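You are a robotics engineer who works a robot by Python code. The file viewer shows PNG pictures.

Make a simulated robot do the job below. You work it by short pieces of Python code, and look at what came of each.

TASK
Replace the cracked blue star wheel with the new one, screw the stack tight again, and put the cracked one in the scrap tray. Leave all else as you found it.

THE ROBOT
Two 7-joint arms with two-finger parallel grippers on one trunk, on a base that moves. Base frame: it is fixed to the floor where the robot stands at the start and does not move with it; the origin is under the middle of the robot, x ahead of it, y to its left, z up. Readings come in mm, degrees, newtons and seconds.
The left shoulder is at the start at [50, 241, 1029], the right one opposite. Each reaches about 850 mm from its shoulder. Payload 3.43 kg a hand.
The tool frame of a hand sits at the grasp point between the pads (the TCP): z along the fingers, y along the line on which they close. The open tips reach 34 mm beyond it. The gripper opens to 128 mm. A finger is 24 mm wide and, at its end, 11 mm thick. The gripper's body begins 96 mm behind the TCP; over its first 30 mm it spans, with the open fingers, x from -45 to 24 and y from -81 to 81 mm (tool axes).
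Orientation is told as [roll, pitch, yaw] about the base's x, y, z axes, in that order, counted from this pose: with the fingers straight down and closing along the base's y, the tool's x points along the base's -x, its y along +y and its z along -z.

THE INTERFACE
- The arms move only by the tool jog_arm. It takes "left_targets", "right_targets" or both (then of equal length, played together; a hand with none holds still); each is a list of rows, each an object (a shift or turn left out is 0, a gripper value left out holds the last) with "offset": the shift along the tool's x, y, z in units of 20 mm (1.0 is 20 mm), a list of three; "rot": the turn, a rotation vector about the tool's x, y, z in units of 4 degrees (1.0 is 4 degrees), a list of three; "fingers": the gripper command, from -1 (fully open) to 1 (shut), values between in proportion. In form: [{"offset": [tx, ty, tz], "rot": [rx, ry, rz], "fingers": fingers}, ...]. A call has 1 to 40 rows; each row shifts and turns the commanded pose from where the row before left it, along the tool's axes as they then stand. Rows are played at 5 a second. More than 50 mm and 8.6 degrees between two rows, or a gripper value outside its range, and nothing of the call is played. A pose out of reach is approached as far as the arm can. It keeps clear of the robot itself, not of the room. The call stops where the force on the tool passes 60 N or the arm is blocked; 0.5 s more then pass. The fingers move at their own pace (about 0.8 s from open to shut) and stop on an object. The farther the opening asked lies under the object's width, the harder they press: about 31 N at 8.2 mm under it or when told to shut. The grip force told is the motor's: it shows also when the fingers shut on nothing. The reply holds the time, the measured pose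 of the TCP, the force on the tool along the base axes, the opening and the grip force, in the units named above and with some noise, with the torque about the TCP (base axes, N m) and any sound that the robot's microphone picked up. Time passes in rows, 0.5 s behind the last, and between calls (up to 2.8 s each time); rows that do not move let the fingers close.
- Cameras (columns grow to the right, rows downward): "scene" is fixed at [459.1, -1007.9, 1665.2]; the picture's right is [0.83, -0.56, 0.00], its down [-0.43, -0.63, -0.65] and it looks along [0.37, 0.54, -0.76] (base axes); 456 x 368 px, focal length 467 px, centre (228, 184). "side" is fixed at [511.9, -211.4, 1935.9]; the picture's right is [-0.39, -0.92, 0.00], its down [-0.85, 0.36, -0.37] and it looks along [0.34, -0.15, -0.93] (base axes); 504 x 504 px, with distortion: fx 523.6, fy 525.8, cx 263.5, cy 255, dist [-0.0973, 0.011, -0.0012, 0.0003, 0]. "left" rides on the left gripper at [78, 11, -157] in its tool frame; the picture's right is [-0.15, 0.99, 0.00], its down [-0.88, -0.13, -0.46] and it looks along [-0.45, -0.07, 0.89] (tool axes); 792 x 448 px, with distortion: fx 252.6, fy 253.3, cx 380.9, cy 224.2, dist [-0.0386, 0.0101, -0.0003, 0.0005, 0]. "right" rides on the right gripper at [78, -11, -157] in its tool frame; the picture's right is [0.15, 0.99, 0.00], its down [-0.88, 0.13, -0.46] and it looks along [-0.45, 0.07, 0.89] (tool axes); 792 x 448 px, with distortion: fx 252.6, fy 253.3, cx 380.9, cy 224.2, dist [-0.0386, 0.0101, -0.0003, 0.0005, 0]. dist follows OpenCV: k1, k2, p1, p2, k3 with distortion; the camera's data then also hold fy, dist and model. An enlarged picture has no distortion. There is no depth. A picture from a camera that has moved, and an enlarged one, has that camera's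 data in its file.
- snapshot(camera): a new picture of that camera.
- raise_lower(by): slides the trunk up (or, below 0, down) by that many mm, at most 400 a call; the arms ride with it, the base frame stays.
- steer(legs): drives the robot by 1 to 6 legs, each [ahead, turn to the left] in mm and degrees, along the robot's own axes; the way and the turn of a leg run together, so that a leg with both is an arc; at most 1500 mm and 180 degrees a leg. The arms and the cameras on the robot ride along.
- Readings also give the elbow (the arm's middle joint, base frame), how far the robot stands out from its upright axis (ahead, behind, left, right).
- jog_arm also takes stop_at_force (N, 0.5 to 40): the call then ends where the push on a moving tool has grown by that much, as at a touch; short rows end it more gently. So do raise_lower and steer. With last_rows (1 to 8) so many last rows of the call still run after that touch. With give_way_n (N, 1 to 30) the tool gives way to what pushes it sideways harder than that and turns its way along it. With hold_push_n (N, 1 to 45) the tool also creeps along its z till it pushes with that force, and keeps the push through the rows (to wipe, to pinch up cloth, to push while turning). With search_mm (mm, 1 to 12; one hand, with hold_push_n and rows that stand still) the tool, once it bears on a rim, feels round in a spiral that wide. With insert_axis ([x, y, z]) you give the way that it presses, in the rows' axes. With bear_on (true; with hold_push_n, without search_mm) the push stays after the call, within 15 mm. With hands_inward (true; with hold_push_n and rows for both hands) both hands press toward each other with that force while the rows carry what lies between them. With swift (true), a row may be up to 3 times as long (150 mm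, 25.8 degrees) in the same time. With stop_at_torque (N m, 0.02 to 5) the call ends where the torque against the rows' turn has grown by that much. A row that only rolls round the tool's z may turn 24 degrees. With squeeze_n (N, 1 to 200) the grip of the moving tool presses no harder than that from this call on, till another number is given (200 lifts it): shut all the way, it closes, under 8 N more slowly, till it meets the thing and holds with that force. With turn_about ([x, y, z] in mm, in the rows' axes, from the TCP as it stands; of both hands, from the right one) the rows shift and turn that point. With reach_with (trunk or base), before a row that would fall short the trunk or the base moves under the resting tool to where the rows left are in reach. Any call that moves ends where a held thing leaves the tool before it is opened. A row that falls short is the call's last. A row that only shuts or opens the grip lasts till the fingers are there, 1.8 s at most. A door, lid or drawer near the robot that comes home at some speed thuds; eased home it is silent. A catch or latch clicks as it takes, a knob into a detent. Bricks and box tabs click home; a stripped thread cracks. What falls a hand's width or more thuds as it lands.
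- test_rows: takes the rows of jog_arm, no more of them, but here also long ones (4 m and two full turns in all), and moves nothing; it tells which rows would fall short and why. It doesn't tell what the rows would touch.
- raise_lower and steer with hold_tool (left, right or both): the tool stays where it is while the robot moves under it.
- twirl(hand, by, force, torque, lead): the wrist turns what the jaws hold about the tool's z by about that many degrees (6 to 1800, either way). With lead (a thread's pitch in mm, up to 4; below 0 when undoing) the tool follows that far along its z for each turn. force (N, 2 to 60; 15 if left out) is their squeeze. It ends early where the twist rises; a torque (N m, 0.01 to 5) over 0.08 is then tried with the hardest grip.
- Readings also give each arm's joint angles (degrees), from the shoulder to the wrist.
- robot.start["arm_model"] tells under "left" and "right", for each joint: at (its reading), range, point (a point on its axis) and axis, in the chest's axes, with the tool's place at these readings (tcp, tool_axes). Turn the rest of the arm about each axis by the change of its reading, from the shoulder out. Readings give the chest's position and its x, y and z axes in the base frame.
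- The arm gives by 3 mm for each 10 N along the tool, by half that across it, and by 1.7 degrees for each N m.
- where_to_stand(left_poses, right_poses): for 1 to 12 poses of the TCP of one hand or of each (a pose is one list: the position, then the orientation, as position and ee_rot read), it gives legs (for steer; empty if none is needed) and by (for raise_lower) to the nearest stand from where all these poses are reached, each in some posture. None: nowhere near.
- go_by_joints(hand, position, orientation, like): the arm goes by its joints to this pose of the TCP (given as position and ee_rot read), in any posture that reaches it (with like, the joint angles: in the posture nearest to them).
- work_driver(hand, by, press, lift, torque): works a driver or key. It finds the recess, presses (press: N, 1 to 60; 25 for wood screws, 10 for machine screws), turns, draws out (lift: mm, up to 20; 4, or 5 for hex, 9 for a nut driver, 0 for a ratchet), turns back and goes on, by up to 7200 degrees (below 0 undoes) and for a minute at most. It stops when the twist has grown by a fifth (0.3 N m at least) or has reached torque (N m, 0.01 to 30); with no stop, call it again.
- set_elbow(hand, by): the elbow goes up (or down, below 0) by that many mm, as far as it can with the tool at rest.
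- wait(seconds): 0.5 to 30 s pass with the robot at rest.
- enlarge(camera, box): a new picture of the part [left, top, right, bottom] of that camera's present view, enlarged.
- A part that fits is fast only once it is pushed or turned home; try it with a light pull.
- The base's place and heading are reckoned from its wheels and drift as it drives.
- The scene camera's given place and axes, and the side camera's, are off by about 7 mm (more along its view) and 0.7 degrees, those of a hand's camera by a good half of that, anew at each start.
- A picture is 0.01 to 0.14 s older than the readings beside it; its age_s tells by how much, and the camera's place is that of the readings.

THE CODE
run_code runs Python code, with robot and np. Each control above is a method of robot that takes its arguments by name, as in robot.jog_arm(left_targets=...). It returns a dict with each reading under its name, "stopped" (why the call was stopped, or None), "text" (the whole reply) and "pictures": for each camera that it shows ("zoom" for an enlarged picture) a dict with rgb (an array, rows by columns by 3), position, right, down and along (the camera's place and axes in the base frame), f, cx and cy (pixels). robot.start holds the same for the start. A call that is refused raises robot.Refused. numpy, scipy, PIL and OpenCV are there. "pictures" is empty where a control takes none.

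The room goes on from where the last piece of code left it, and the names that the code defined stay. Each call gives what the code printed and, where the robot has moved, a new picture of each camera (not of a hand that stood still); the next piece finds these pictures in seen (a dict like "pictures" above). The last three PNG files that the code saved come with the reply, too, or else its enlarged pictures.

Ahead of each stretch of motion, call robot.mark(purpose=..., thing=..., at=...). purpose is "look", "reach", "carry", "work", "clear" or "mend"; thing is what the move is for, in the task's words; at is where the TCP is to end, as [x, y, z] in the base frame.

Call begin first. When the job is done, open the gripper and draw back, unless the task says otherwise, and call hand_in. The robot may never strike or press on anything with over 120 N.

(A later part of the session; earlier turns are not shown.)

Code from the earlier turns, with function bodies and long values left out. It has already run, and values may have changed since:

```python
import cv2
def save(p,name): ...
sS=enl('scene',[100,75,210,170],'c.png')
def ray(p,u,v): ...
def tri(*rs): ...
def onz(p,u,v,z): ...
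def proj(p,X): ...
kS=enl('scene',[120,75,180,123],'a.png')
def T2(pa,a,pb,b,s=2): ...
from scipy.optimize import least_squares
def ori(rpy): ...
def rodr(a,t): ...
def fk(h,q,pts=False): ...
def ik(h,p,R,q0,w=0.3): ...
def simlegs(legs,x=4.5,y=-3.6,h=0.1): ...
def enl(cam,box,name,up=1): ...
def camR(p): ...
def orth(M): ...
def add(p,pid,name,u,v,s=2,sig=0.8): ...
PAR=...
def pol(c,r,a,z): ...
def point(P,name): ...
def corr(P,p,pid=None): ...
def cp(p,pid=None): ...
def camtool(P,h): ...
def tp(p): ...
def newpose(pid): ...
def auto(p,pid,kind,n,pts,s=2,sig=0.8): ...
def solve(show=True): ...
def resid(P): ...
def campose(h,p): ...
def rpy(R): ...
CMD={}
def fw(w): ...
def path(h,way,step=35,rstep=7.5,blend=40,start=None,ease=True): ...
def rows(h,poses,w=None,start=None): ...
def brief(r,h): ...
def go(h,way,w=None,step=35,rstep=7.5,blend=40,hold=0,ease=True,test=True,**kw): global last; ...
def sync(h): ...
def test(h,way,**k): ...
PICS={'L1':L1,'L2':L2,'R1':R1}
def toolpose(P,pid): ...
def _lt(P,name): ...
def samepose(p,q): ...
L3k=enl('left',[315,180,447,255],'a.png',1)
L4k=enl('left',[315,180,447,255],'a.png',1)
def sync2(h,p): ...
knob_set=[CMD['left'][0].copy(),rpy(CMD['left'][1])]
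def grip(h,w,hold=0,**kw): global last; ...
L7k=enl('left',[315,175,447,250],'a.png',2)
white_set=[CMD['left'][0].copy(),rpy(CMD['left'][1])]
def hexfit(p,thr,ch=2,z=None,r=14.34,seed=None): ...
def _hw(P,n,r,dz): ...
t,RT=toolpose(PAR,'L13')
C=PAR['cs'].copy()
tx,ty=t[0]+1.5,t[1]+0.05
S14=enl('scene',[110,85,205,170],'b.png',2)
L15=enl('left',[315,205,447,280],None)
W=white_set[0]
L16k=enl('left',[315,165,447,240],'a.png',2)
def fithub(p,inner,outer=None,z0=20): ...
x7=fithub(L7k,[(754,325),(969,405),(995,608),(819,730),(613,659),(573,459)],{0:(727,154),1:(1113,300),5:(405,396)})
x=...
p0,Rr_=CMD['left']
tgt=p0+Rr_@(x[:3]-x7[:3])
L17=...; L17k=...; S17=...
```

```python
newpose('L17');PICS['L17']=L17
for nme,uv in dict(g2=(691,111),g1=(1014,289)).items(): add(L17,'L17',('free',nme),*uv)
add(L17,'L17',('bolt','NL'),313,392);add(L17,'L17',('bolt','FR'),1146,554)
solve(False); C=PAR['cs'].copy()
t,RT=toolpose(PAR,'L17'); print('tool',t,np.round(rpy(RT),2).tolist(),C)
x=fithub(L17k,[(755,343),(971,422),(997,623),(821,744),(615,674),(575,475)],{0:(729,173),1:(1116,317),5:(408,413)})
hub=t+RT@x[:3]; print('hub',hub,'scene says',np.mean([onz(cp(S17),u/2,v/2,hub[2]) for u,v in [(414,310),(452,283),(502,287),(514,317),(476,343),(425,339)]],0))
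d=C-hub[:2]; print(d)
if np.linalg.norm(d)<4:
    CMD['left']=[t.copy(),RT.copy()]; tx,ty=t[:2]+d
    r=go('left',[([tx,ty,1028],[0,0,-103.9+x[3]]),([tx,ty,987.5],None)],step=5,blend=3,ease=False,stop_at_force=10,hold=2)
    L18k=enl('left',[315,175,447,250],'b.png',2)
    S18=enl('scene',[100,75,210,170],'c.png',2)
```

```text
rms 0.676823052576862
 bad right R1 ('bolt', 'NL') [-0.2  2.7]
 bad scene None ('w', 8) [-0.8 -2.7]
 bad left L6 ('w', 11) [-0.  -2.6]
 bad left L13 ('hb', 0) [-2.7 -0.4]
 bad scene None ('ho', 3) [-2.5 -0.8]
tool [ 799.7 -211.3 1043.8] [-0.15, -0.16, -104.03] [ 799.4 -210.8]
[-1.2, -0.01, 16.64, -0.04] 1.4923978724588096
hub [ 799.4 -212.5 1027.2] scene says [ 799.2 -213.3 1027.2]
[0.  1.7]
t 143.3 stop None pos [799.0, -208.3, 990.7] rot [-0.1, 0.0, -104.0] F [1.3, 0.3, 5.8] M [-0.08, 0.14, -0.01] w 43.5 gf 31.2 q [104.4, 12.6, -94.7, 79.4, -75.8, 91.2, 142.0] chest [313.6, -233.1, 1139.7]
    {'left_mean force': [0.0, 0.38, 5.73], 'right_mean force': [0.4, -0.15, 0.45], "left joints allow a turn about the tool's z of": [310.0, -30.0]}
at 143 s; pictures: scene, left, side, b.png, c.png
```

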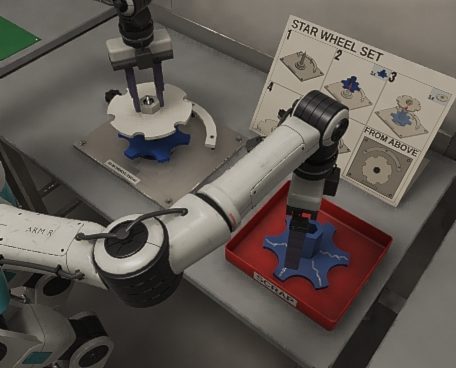

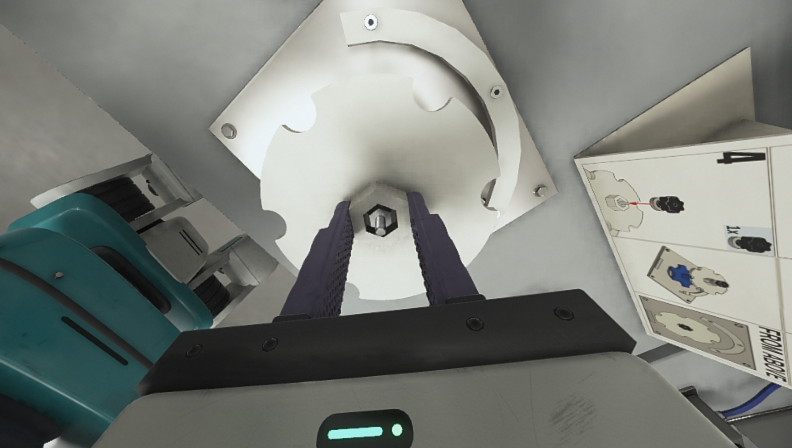

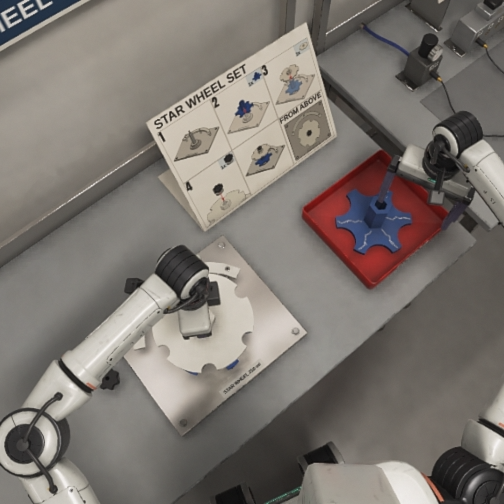

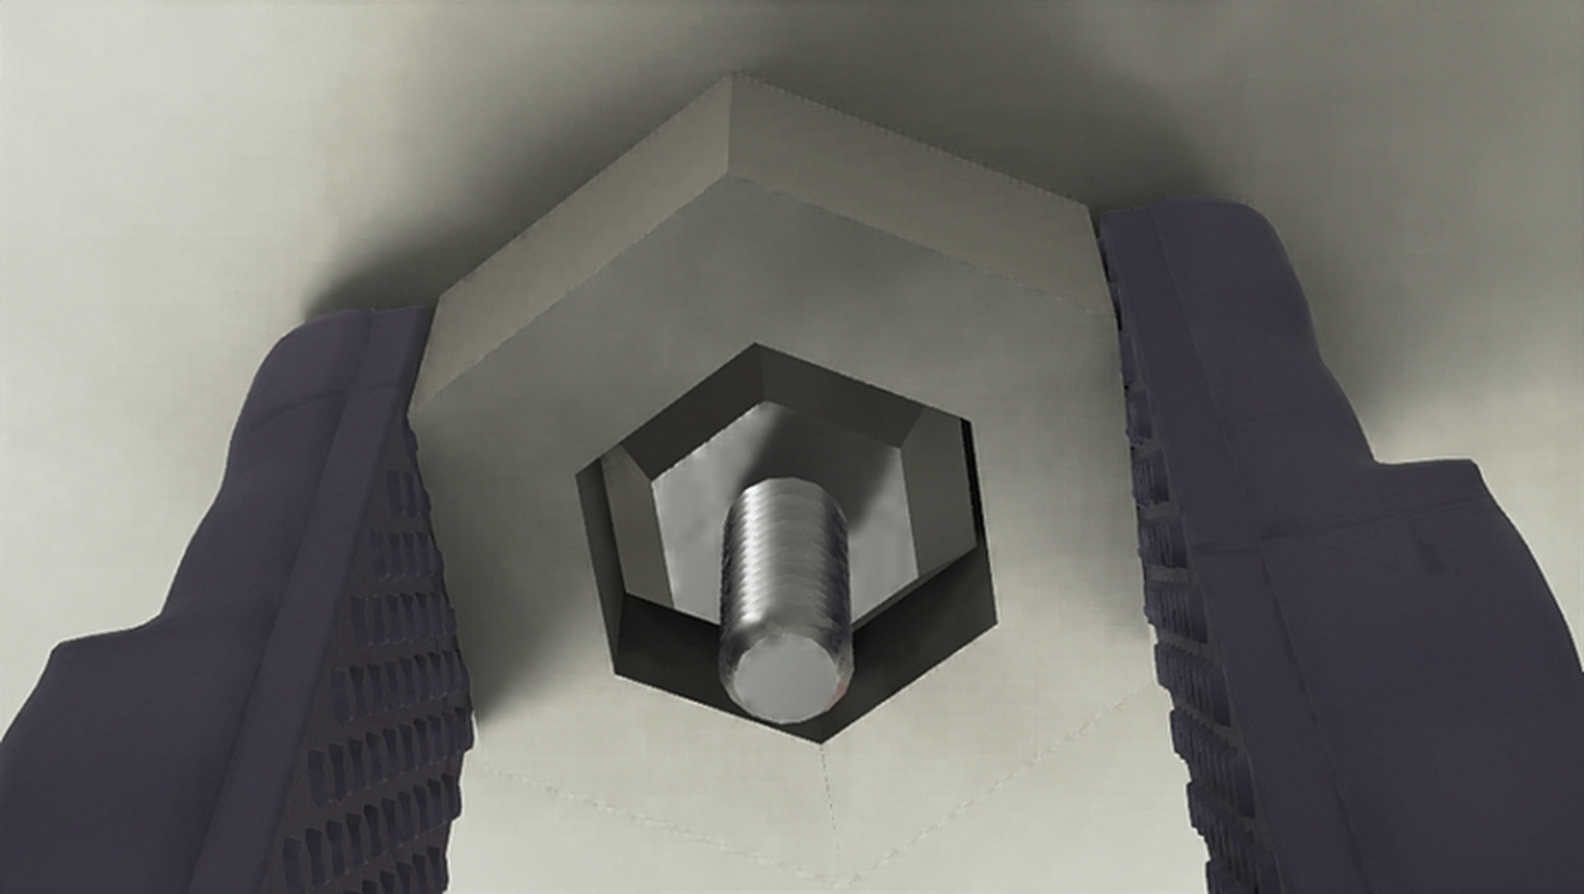

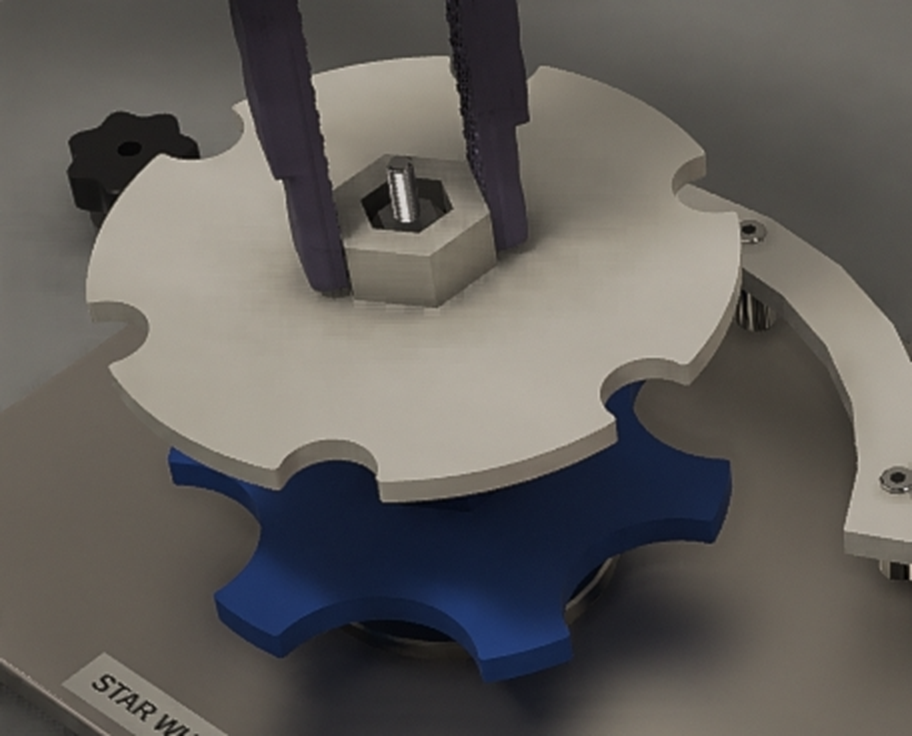

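```python
p0=CMD['left'][0].copy(); K=knob_set[0]
robot.mark(purpose='clear',thing='white wheel',at=[p0[0],p0[1],991])
r=grip('left',64)
robot.mark(purpose='reach',thing='black knob',at=K.tolist())
r=go('left',[([p0[0],p0[1],1055],None),([K[0],K[1]-50,1035],[0,0,-93]),([K[0],K[1],960],[0,0,-90]),([K[0],K[1],885],None)],blend=20,step=35)
L19k=enl('left',[315,165,447,240],'a.png',2); print(campose('left',L19k)[0])
```

```text
t 144.7 stop None pos [799.2, -208.2, 990.7] rot [-0.2, -0.1, -104.0] F [0.1, 1.0, -0.4] M [0.01, -0.01, 0.02] w 63.5 gf 0.1 q [104.4, 12.7, -94.6, 79.5, -75.7, 91.2, 142.0] chest [313.9, -233.1, 1139.7]
    {'left_mean force': [-0.19, -0.21, -0.68], 'right_mean force': [0.08, 0.29, 0.12], "left joints allow a turn about the tool's z of": [310.0, -30.0]}
t 147.9 stop None pos [791.6, 16.9, 883.8] rot [0.1, -0.1, -90.2] F [0.4, 0.8, 0.4] M [0.01, -0.01, 0.01] w 63.5 gf 0.1 q [95.9, 48.4, -101.8, 98.4, -87.1, 82.2, 138.8] chest [314.0, -233.2, 1139.6]
    {"left joints allow a turn about the tool's z of": [310.0, -30.0]}
[792.4  16.3 883.7]
at 148 s; pictures: scene, left, side, a.png
```

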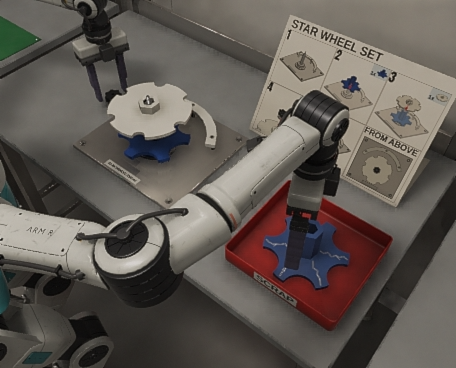

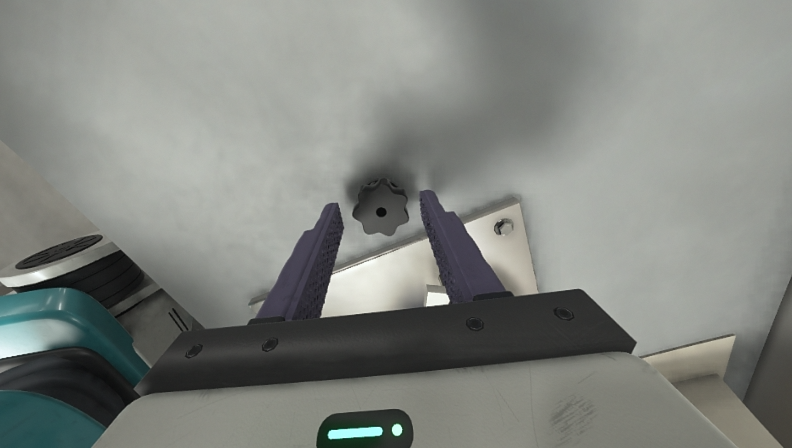

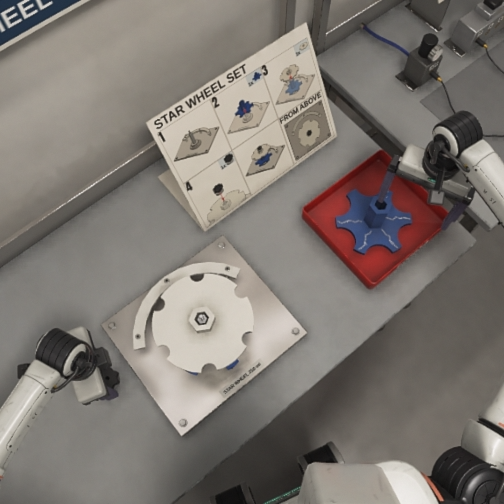

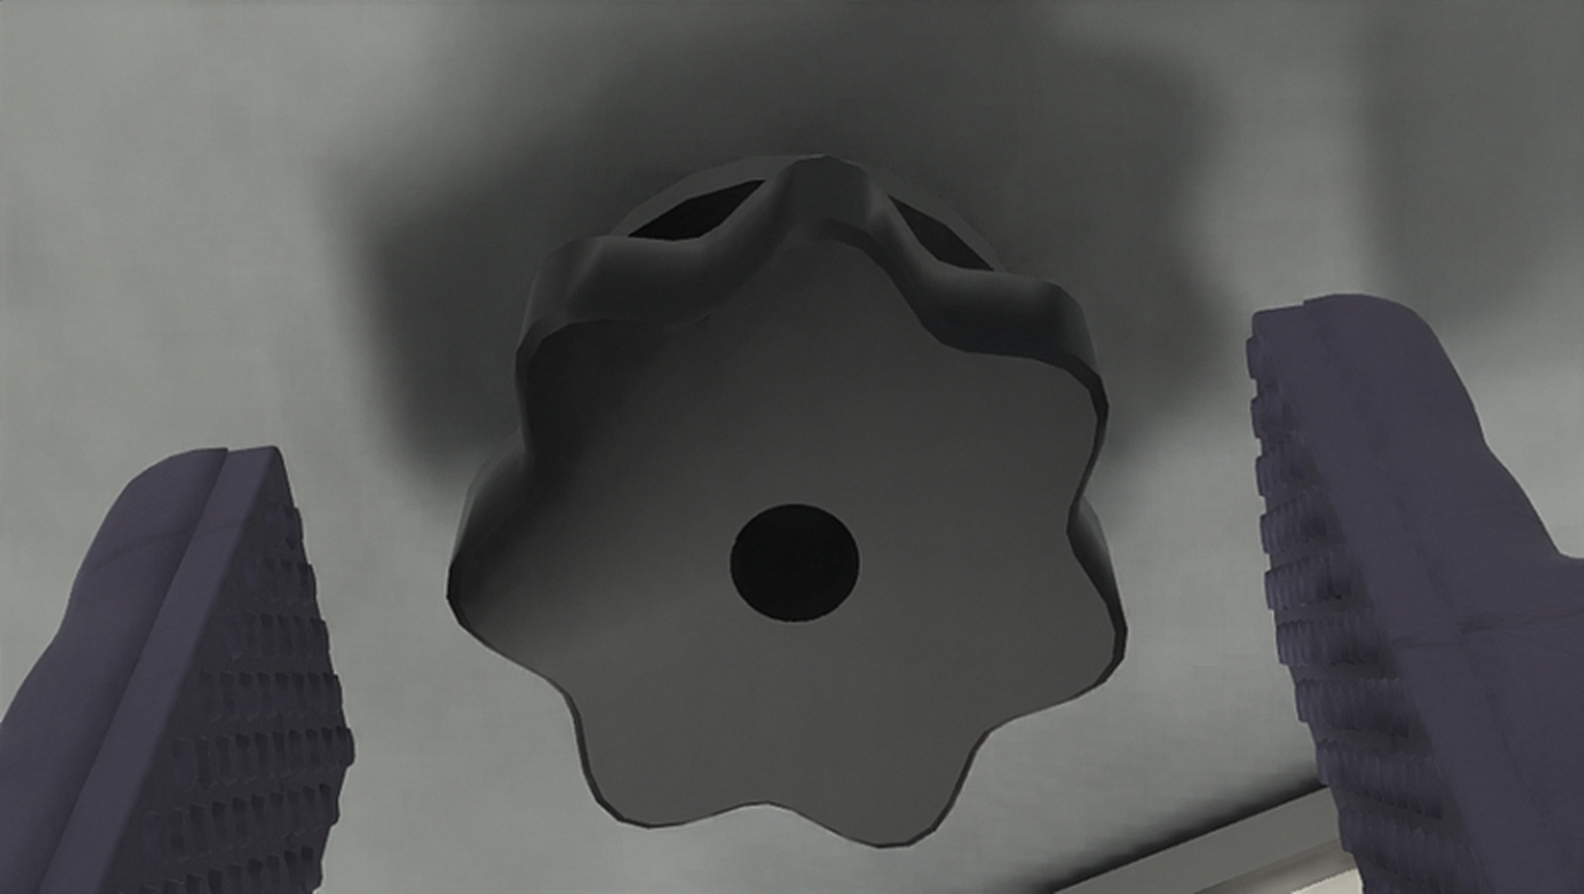

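```python
kt=onz(tp(L19k),795.5/2,563.5/2,31.8); print(kt, 'earlier',onz(tp(L3k),393,252,12.9),onz(tp(L4k),393,247,13))
sync2('left',L19k); p0,Rr_=CMD['left']; tgt=p0+Rr_@kt; print(tgt)
r=go('left',[([tgt[0],tgt[1],864.5],[0,0,-90])],step=10,ease=False)
r=grip('left',0,hold=2)
if 42<r['left_grip_width']<49:
    robot.mark(purpose='carry',thing='black knob onto the stud',at=[C[0],C[1],1025])
    r=go('left',[([tgt[0],tgt[1],1000],None),([797,-100,1064],[0,0,-85]),([C[0],C[1],1064],[0,0,-80]),([C[0],C[1],1042],None)],blend=20,step=32)
    L20=enl('left',[150,0,660,288],'a.png',2)
    L20k=enl('left',[315,180,447,255],'b.png',2)
    S20=enl('scene',[120,68,180,116],'c.png',2); print(campose('left',L20)[0])
```

```text
[-0.7  0.5 31.8] earlier [-0.3 -0.1 12.9] [ 0.4 -0.  13. ]
[792.5  15.8 852. ]
t 148.7 stop None pos [794.1, 16.0, 865.3] rot [0.0, 0.1, -89.6] F [-0.1, 1.0, -0.3] M [-0.04, -0.02, 0.0] w 63.5 gf 0.0 q [93.9, 47.9, -102.4, 97.6, -88.6, 80.2, 139.4] chest [314.0, -233.1, 1139.6]
    {"left joints allow a turn about the tool's z of": [310.0, -30.0]}
t 150.1 stop None pos [794.0, 16.1, 865.2] rot [0.0, 0.1, -89.6] F [-0.2, -0.2, 0.1] M [-0.03, 0.0, 0.0] w 45.8 gf 31.2 q [93.9, 47.9, -102.4, 97.7, -88.7, 80.2, 139.4] chest [313.9, -233.1, 1139.6]
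    {'left_mean force': [-0.05, -0.08, 0.26], 'right_mean force': [0.15, -0.09, -0.15], "left joints allow a turn about the tool's z of": [310.0, -30.0]}
t 153.3 stop None pos [799.6, -212.3, 1041.3] rot [0.4, 0.0, -79.9] F [-0.4, -0.2, -0.5] M [0.0, 0.02, 0.01] w 45.8 gf 31.0 q [109.5, 11.0, -92.8, 75.6, -72.0, 95.5, 164.8] chest [314.1, -233.1, 1139.3]
    {"left joints allow a turn about the tool's z of": [330.0, -10.0]}
[ 801.3 -211.7 1042.6]
at 153 s; pictures: scene, left, side, a.png, b.png, c.png
```

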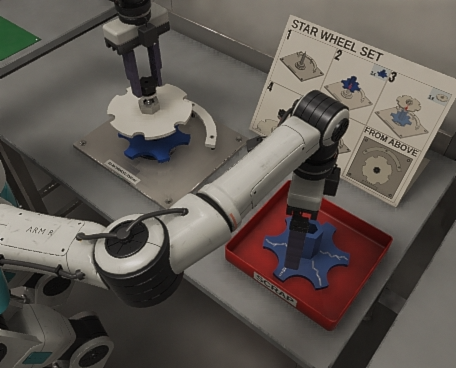

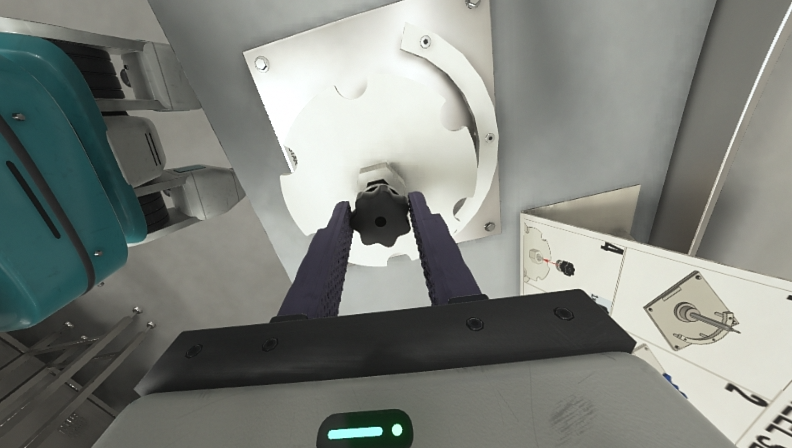

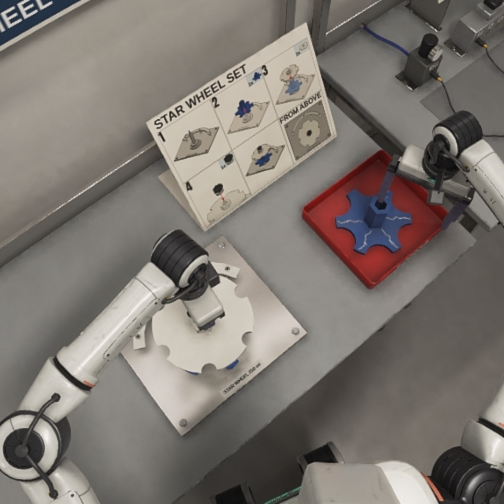

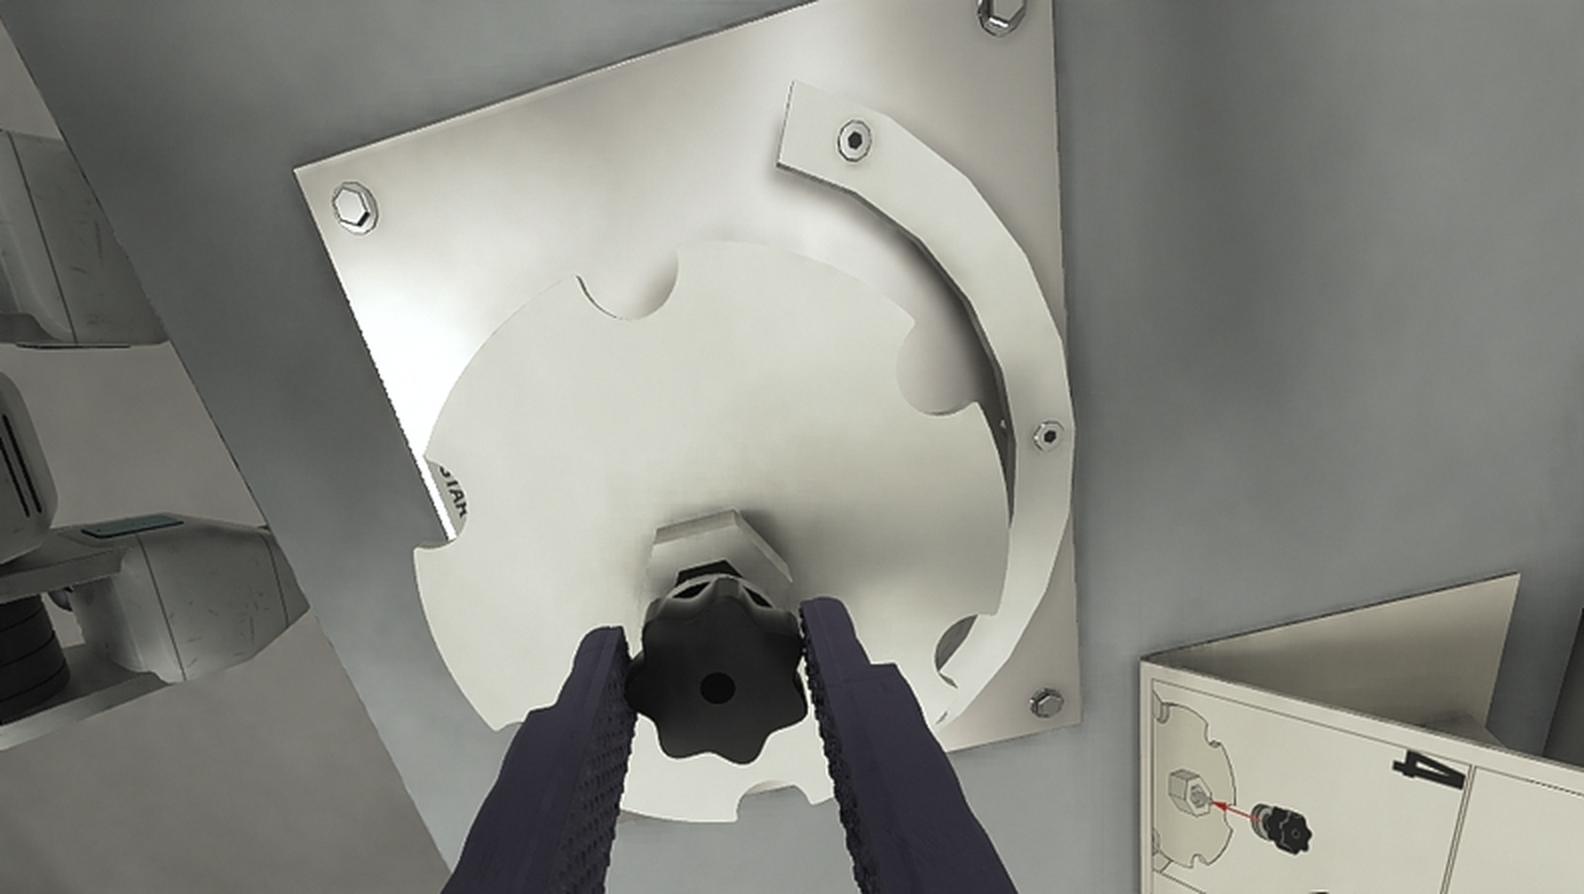

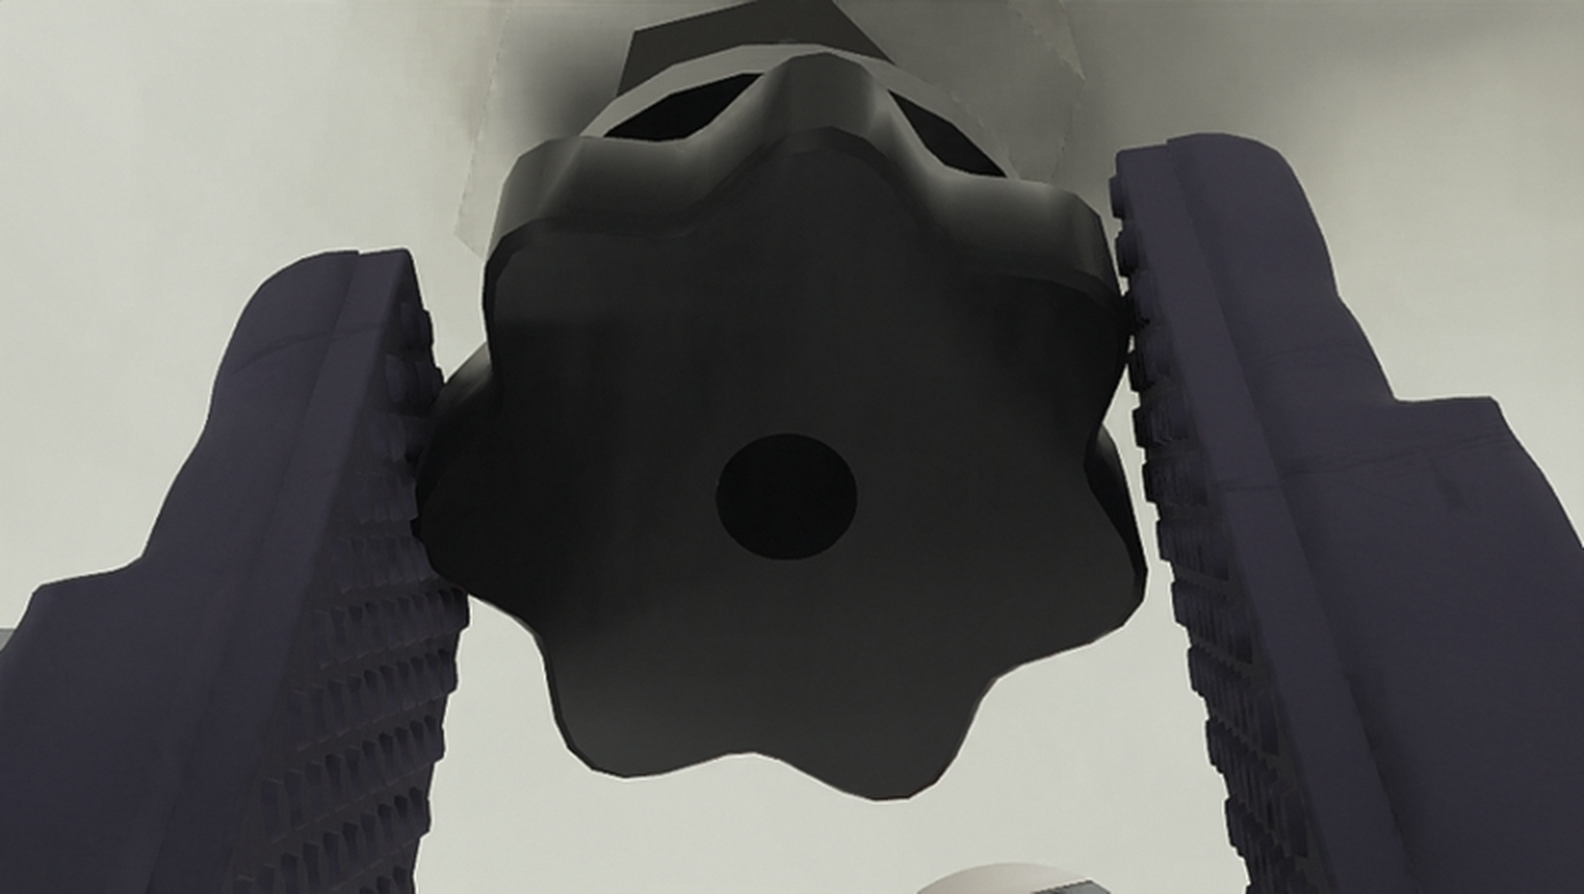

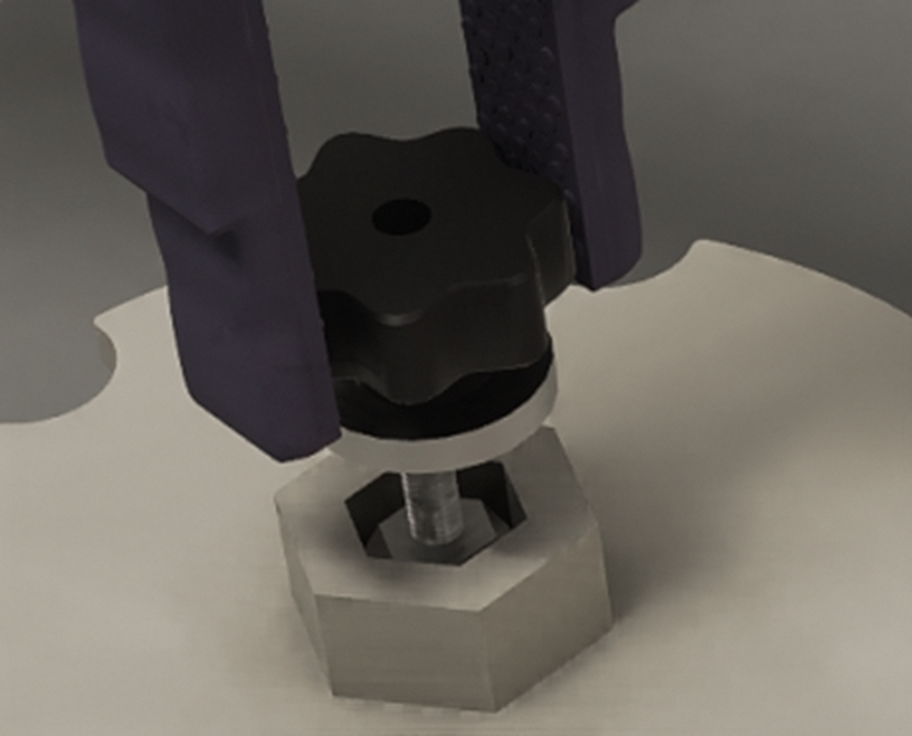

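```python
newpose('L20');PICS['L20']=L20
for nme,uv in dict(g2=(855,140),g1=(1050,436)).items(): add(L20,'L20',('free',nme),*uv)
add(L20,'L20',('bolt','NL'),350,204);add(L20,'L20',('bolt','FR'),1049,705)
auto(L20,'L20','w',12,[(577,276),(914,321),(977,402),(997,613),(737,820),(496,730),(414,549)],sig=1.2)
solve(False); C=PAR['cs'].copy()
t,RT=toolpose(PAR,'L20'); print('tool',t,np.round(rpy(RT),2).tolist(),C)
kt=onz(tp(L20k),787.5/2,497/2,13); kw_=t+RT@kt; print(kt,'knob top',kw_,'scene says',onz(cp(S20),402/2,216.5/2,kw_[2]))
tgt=np.r_[C,0]-ori([0,0,-80])@np.r_[kt[:2],0]; print(tgt)
if np.linalg.norm(tgt[:2]-t[:2])<4:
    CMD['left']=[t.copy(),RT.copy()]
    r=go('left',[([tgt[0],tgt[1],1038.5],[0,0,-80]),([tgt[0],tgt[1],1019],None)],step=2,blend=1,ease=False,stop_at_force=4)
    S21=enl('scene',[120,75,180,123],'c.png',2)
```

```text
rms 0.6711592765689497
 bad right R1 ('bolt', 'NL') [-0.1  2.7]
 bad scene None ('w', 8) [-0.8 -2.7]
 bad left L6 ('w', 11) [ 0.  -2.6]
 bad left L13 ('hb', 0) [-2.7 -0.4]
 bad scene None ('ho', 3) [-2.5 -0.8]
tool [ 800.5 -212.7 1042.6] [0.4, 0.04, -79.9] [ 799.5 -210.7]
[ 0.1  0.  13. ] knob top [ 800.6 -212.5 1029.6] scene says [ 801.  -213.  1029.6]
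[ 799.5 -210.8    0. ]
t 156.2 stop stopped in row 12 (left hand): the force on the tool changed by as much as was asked; the commanded pose now lies on the row's line, as far along as the tool got pos [798.5, -210.0, 1024.4] rot [-0.3, -0.1, -79.9] F [-0.8, 1.2, -0.1] M [0.02, -0.03, 0.02] w 45.8 gf 31.1 q [107.8, 11.7, -93.6, 77.0, -72.7, 94.1, 165.1] chest [313.9, -233.1, 1139.2]
    {"left joints allow a turn about the tool's z of": [330.0, -10.0], 'stopped in row 12 (left hand)': "the force on the tool changed by as much as was asked; the commanded pose now lies on the row's line, as far along as the tool got"}
at 156 s; pictures: scene, left, side, c.png
```

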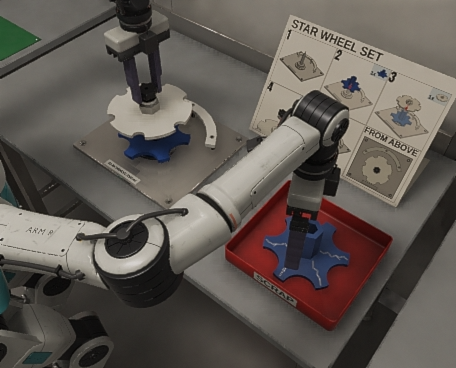

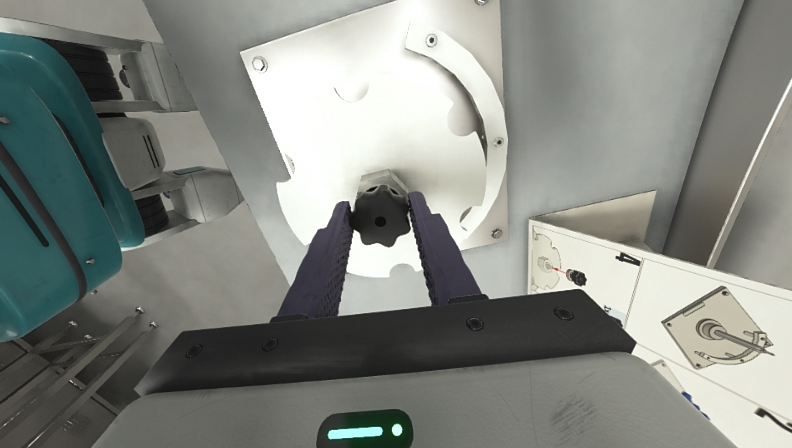

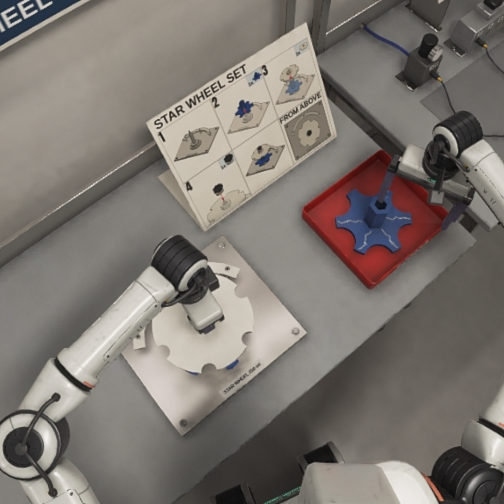

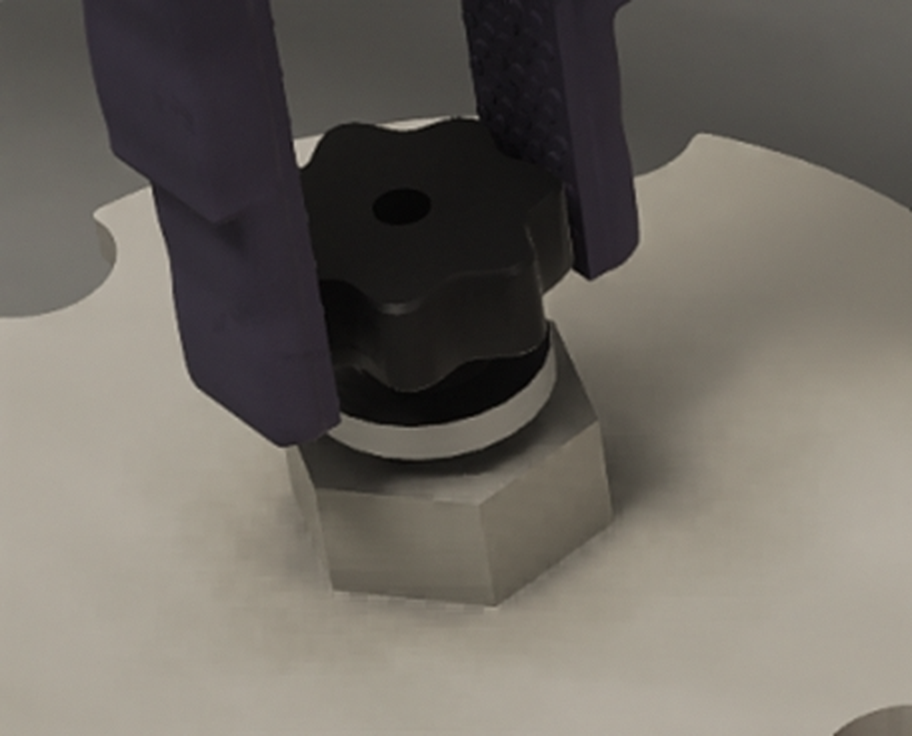

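```python
robot.mark(purpose='work',thing='screw the black knob tight on the stack',at=[C[0],C[1],1019.5])
r=robot.twirl(hand='left',by=1800,force=20,torque=1.5,lead=1.25); last=r; brief(r,'left')
S22=enl('scene',[120,75,180,123],'c.png',2)
L22k=enl('left',[315,180,447,255],'b.png',1)
```

```text
t 218.3 stop it turns too hard, or the strokes slip, at about 0.90 N m pos [798.4, -211.8, 1017.8] rot [0.2, 0.0, 59.6] F [0.1, -0.7, 0.9] M [-0.02, -0.01, -0.03] w 69.9 gf 0.1 q [98.1, 11.3, -80.3, 77.7, -84.4, 102.7, -53.1] chest [313.9, -233.1, 1138.8]
    {'left_mean force': [0.37, 0.16, 0.27], 'right_mean force': [0.06, 0.0, -0.11], 'fingers rolled': 1441.0, 'strokes': 10}
at 218 s; pictures: scene, left, side, c.png, b.png
```

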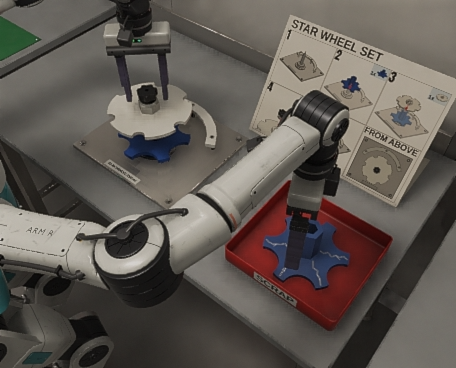

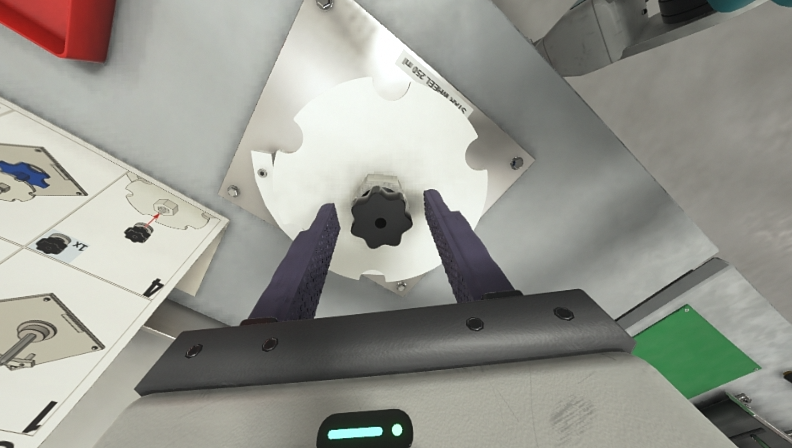

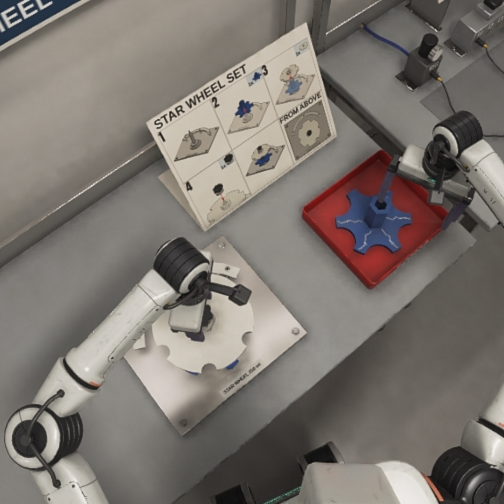

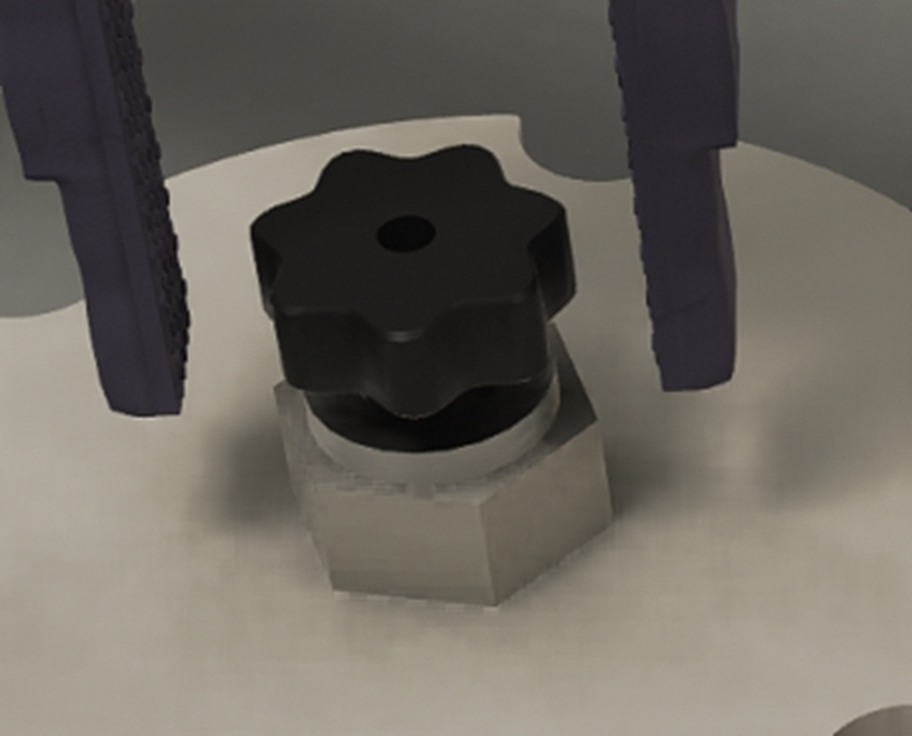

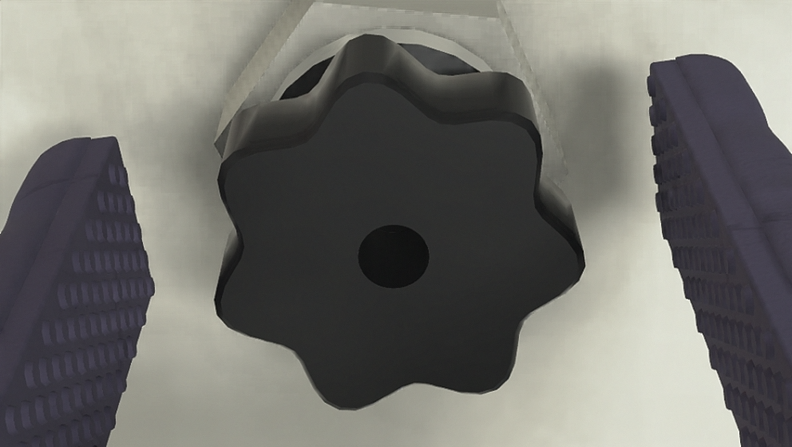

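```python
def hole(p):
    g=cv2.GaussianBlur(p['rgb'].astype(np.float32).mean(2),(0,0),.7)[101:133,182:225]
    lo,hi=np.percentile(g,10),np.percentile(g,70); w=np.clip((hi-g)/(hi-lo)*2-.5,0,1); yy,xx=np.mgrid[101:133,182:225]
    return np.round([(w*xx).sum()/w.sum(),(w*yy).sum()/w.sum()],2).tolist()
def edge(p):
    g=p['rgb'].astype(np.float32).mean(2)[218:233,200:228]; lo=g[:3].mean(0);hi=g[-3:].mean(0)
    return round(float(218+((hi-g)/(hi-lo)).sum(0).mean()),2)
print('hole',hole(kS),hole(S22),'washer edge',edge(kS),edge(S22),'(2.7 px per mm)')
```

```text
hole [202.52, 116.61] [202.5, 116.6] washer edge 225.74 225.76 (2.7 px per mm)
at 218 s; pictures: none, as the robot has not moved
```

```python
sync2('left',L22k); p0=CMD['left'][0].copy()
way=[([p0[0],p0[1],1085],None),([690,0,1110],[0,0,45])]
tr=test('left',way,blend=20)
if 'every row' in tr['text']:
    robot.mark(purpose='clear',thing='star wheel stack',at=[690,0,1110])
    r=go('left',way,w=128,blend=20,step=35)
    F1=enl('scene',[70,60,250,215],'a.png',2)
    F2=enl('side',[95,130,465,450],'b.png',2)
    F3=enl('right',[200,10,700,300],'c.png',1)
```

```text
every row is in reach
t 220.9 stop None pos [690.7, 1.6, 1109.9] rot [0.1, 0.1, 44.7] F [0.0, -0.2, 0.1] M [-0.01, -0.01, 0.05] w 128.1 gf 0.0 q [121.3, 52.1, -89.1, 109.2, -62.5, 107.2, -74.2] chest [313.9, -233.1, 1139.0]
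    {"left joints allow a turn about the tool's z of": [100.0, -270.0]}
at 221 s; pictures: scene, left, side, a.png, b.png, c.png
```

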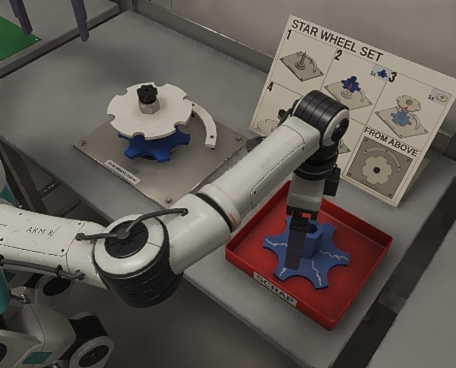

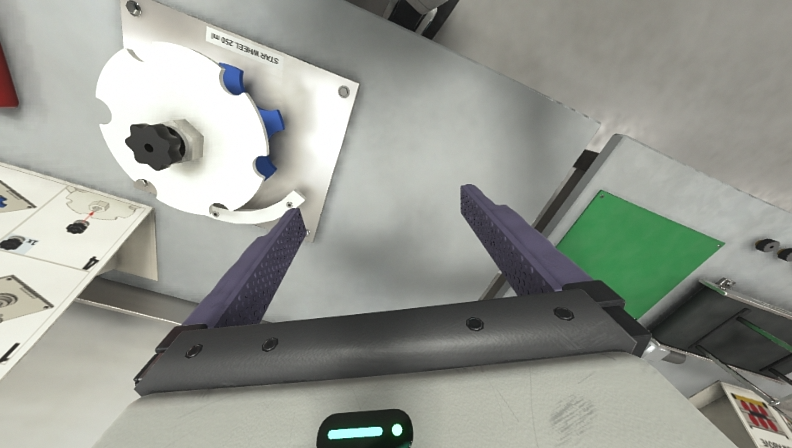

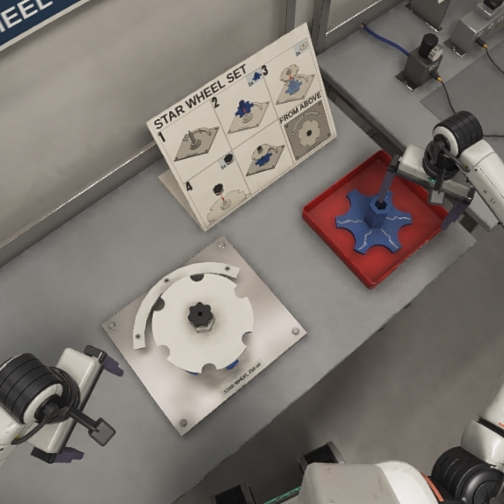

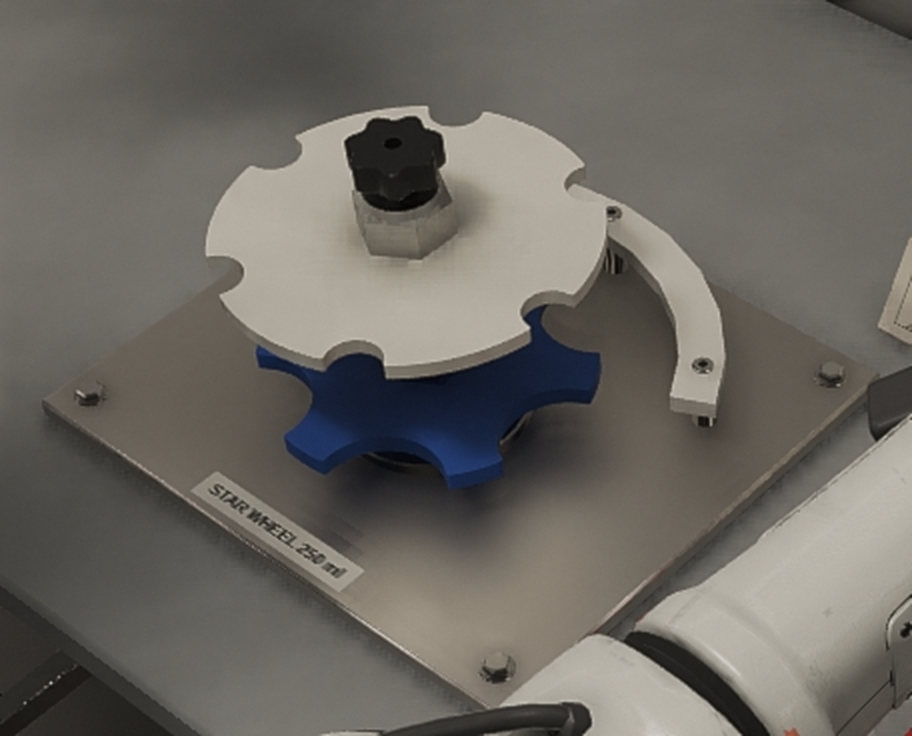

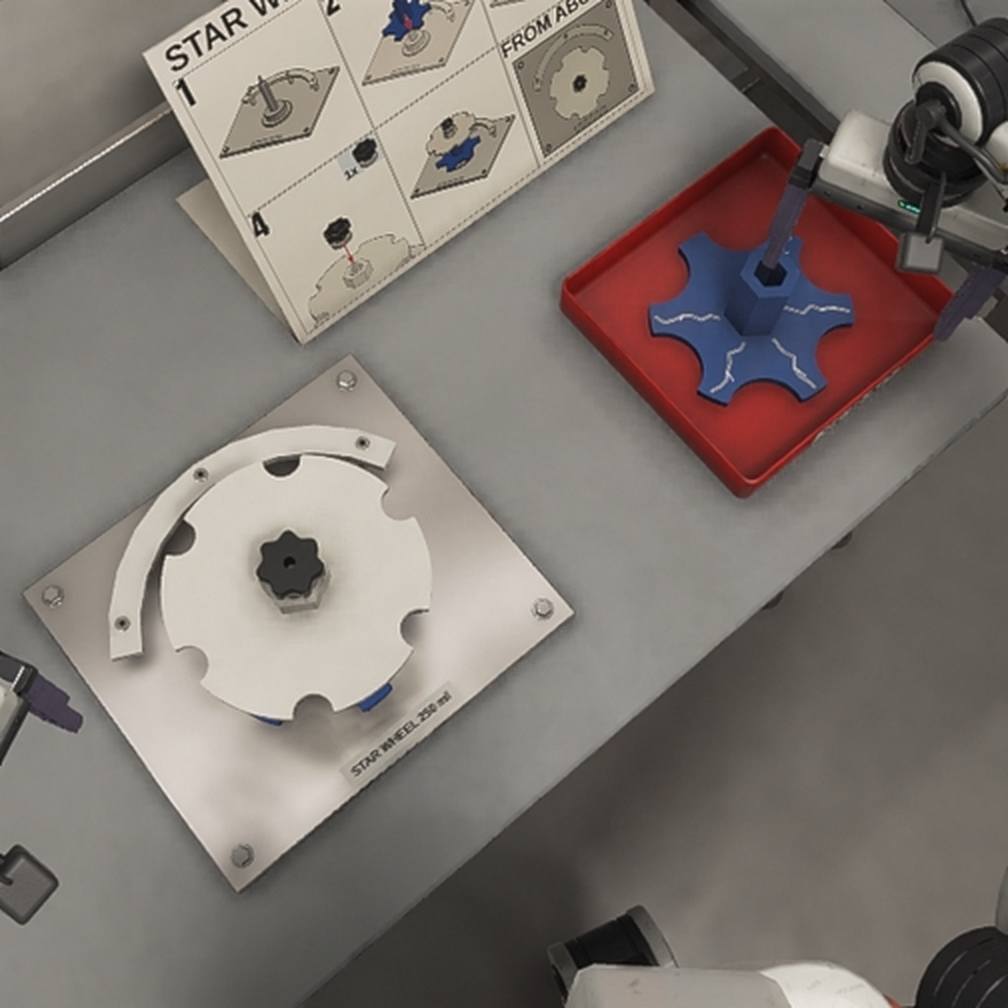

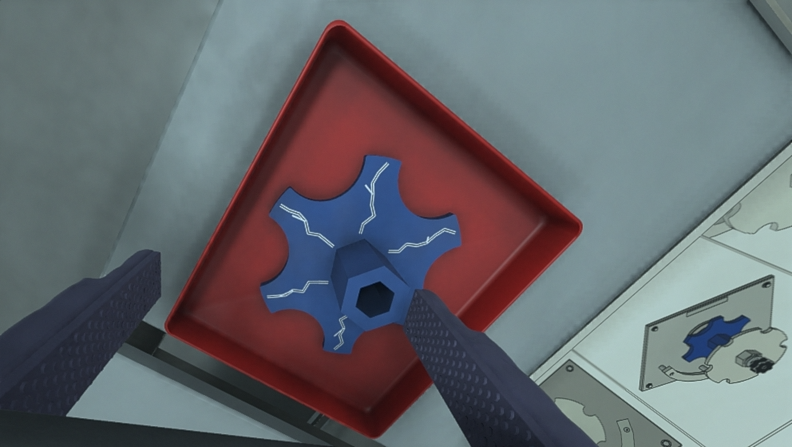

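Request:
hand_in()

```text
Handed in.
```

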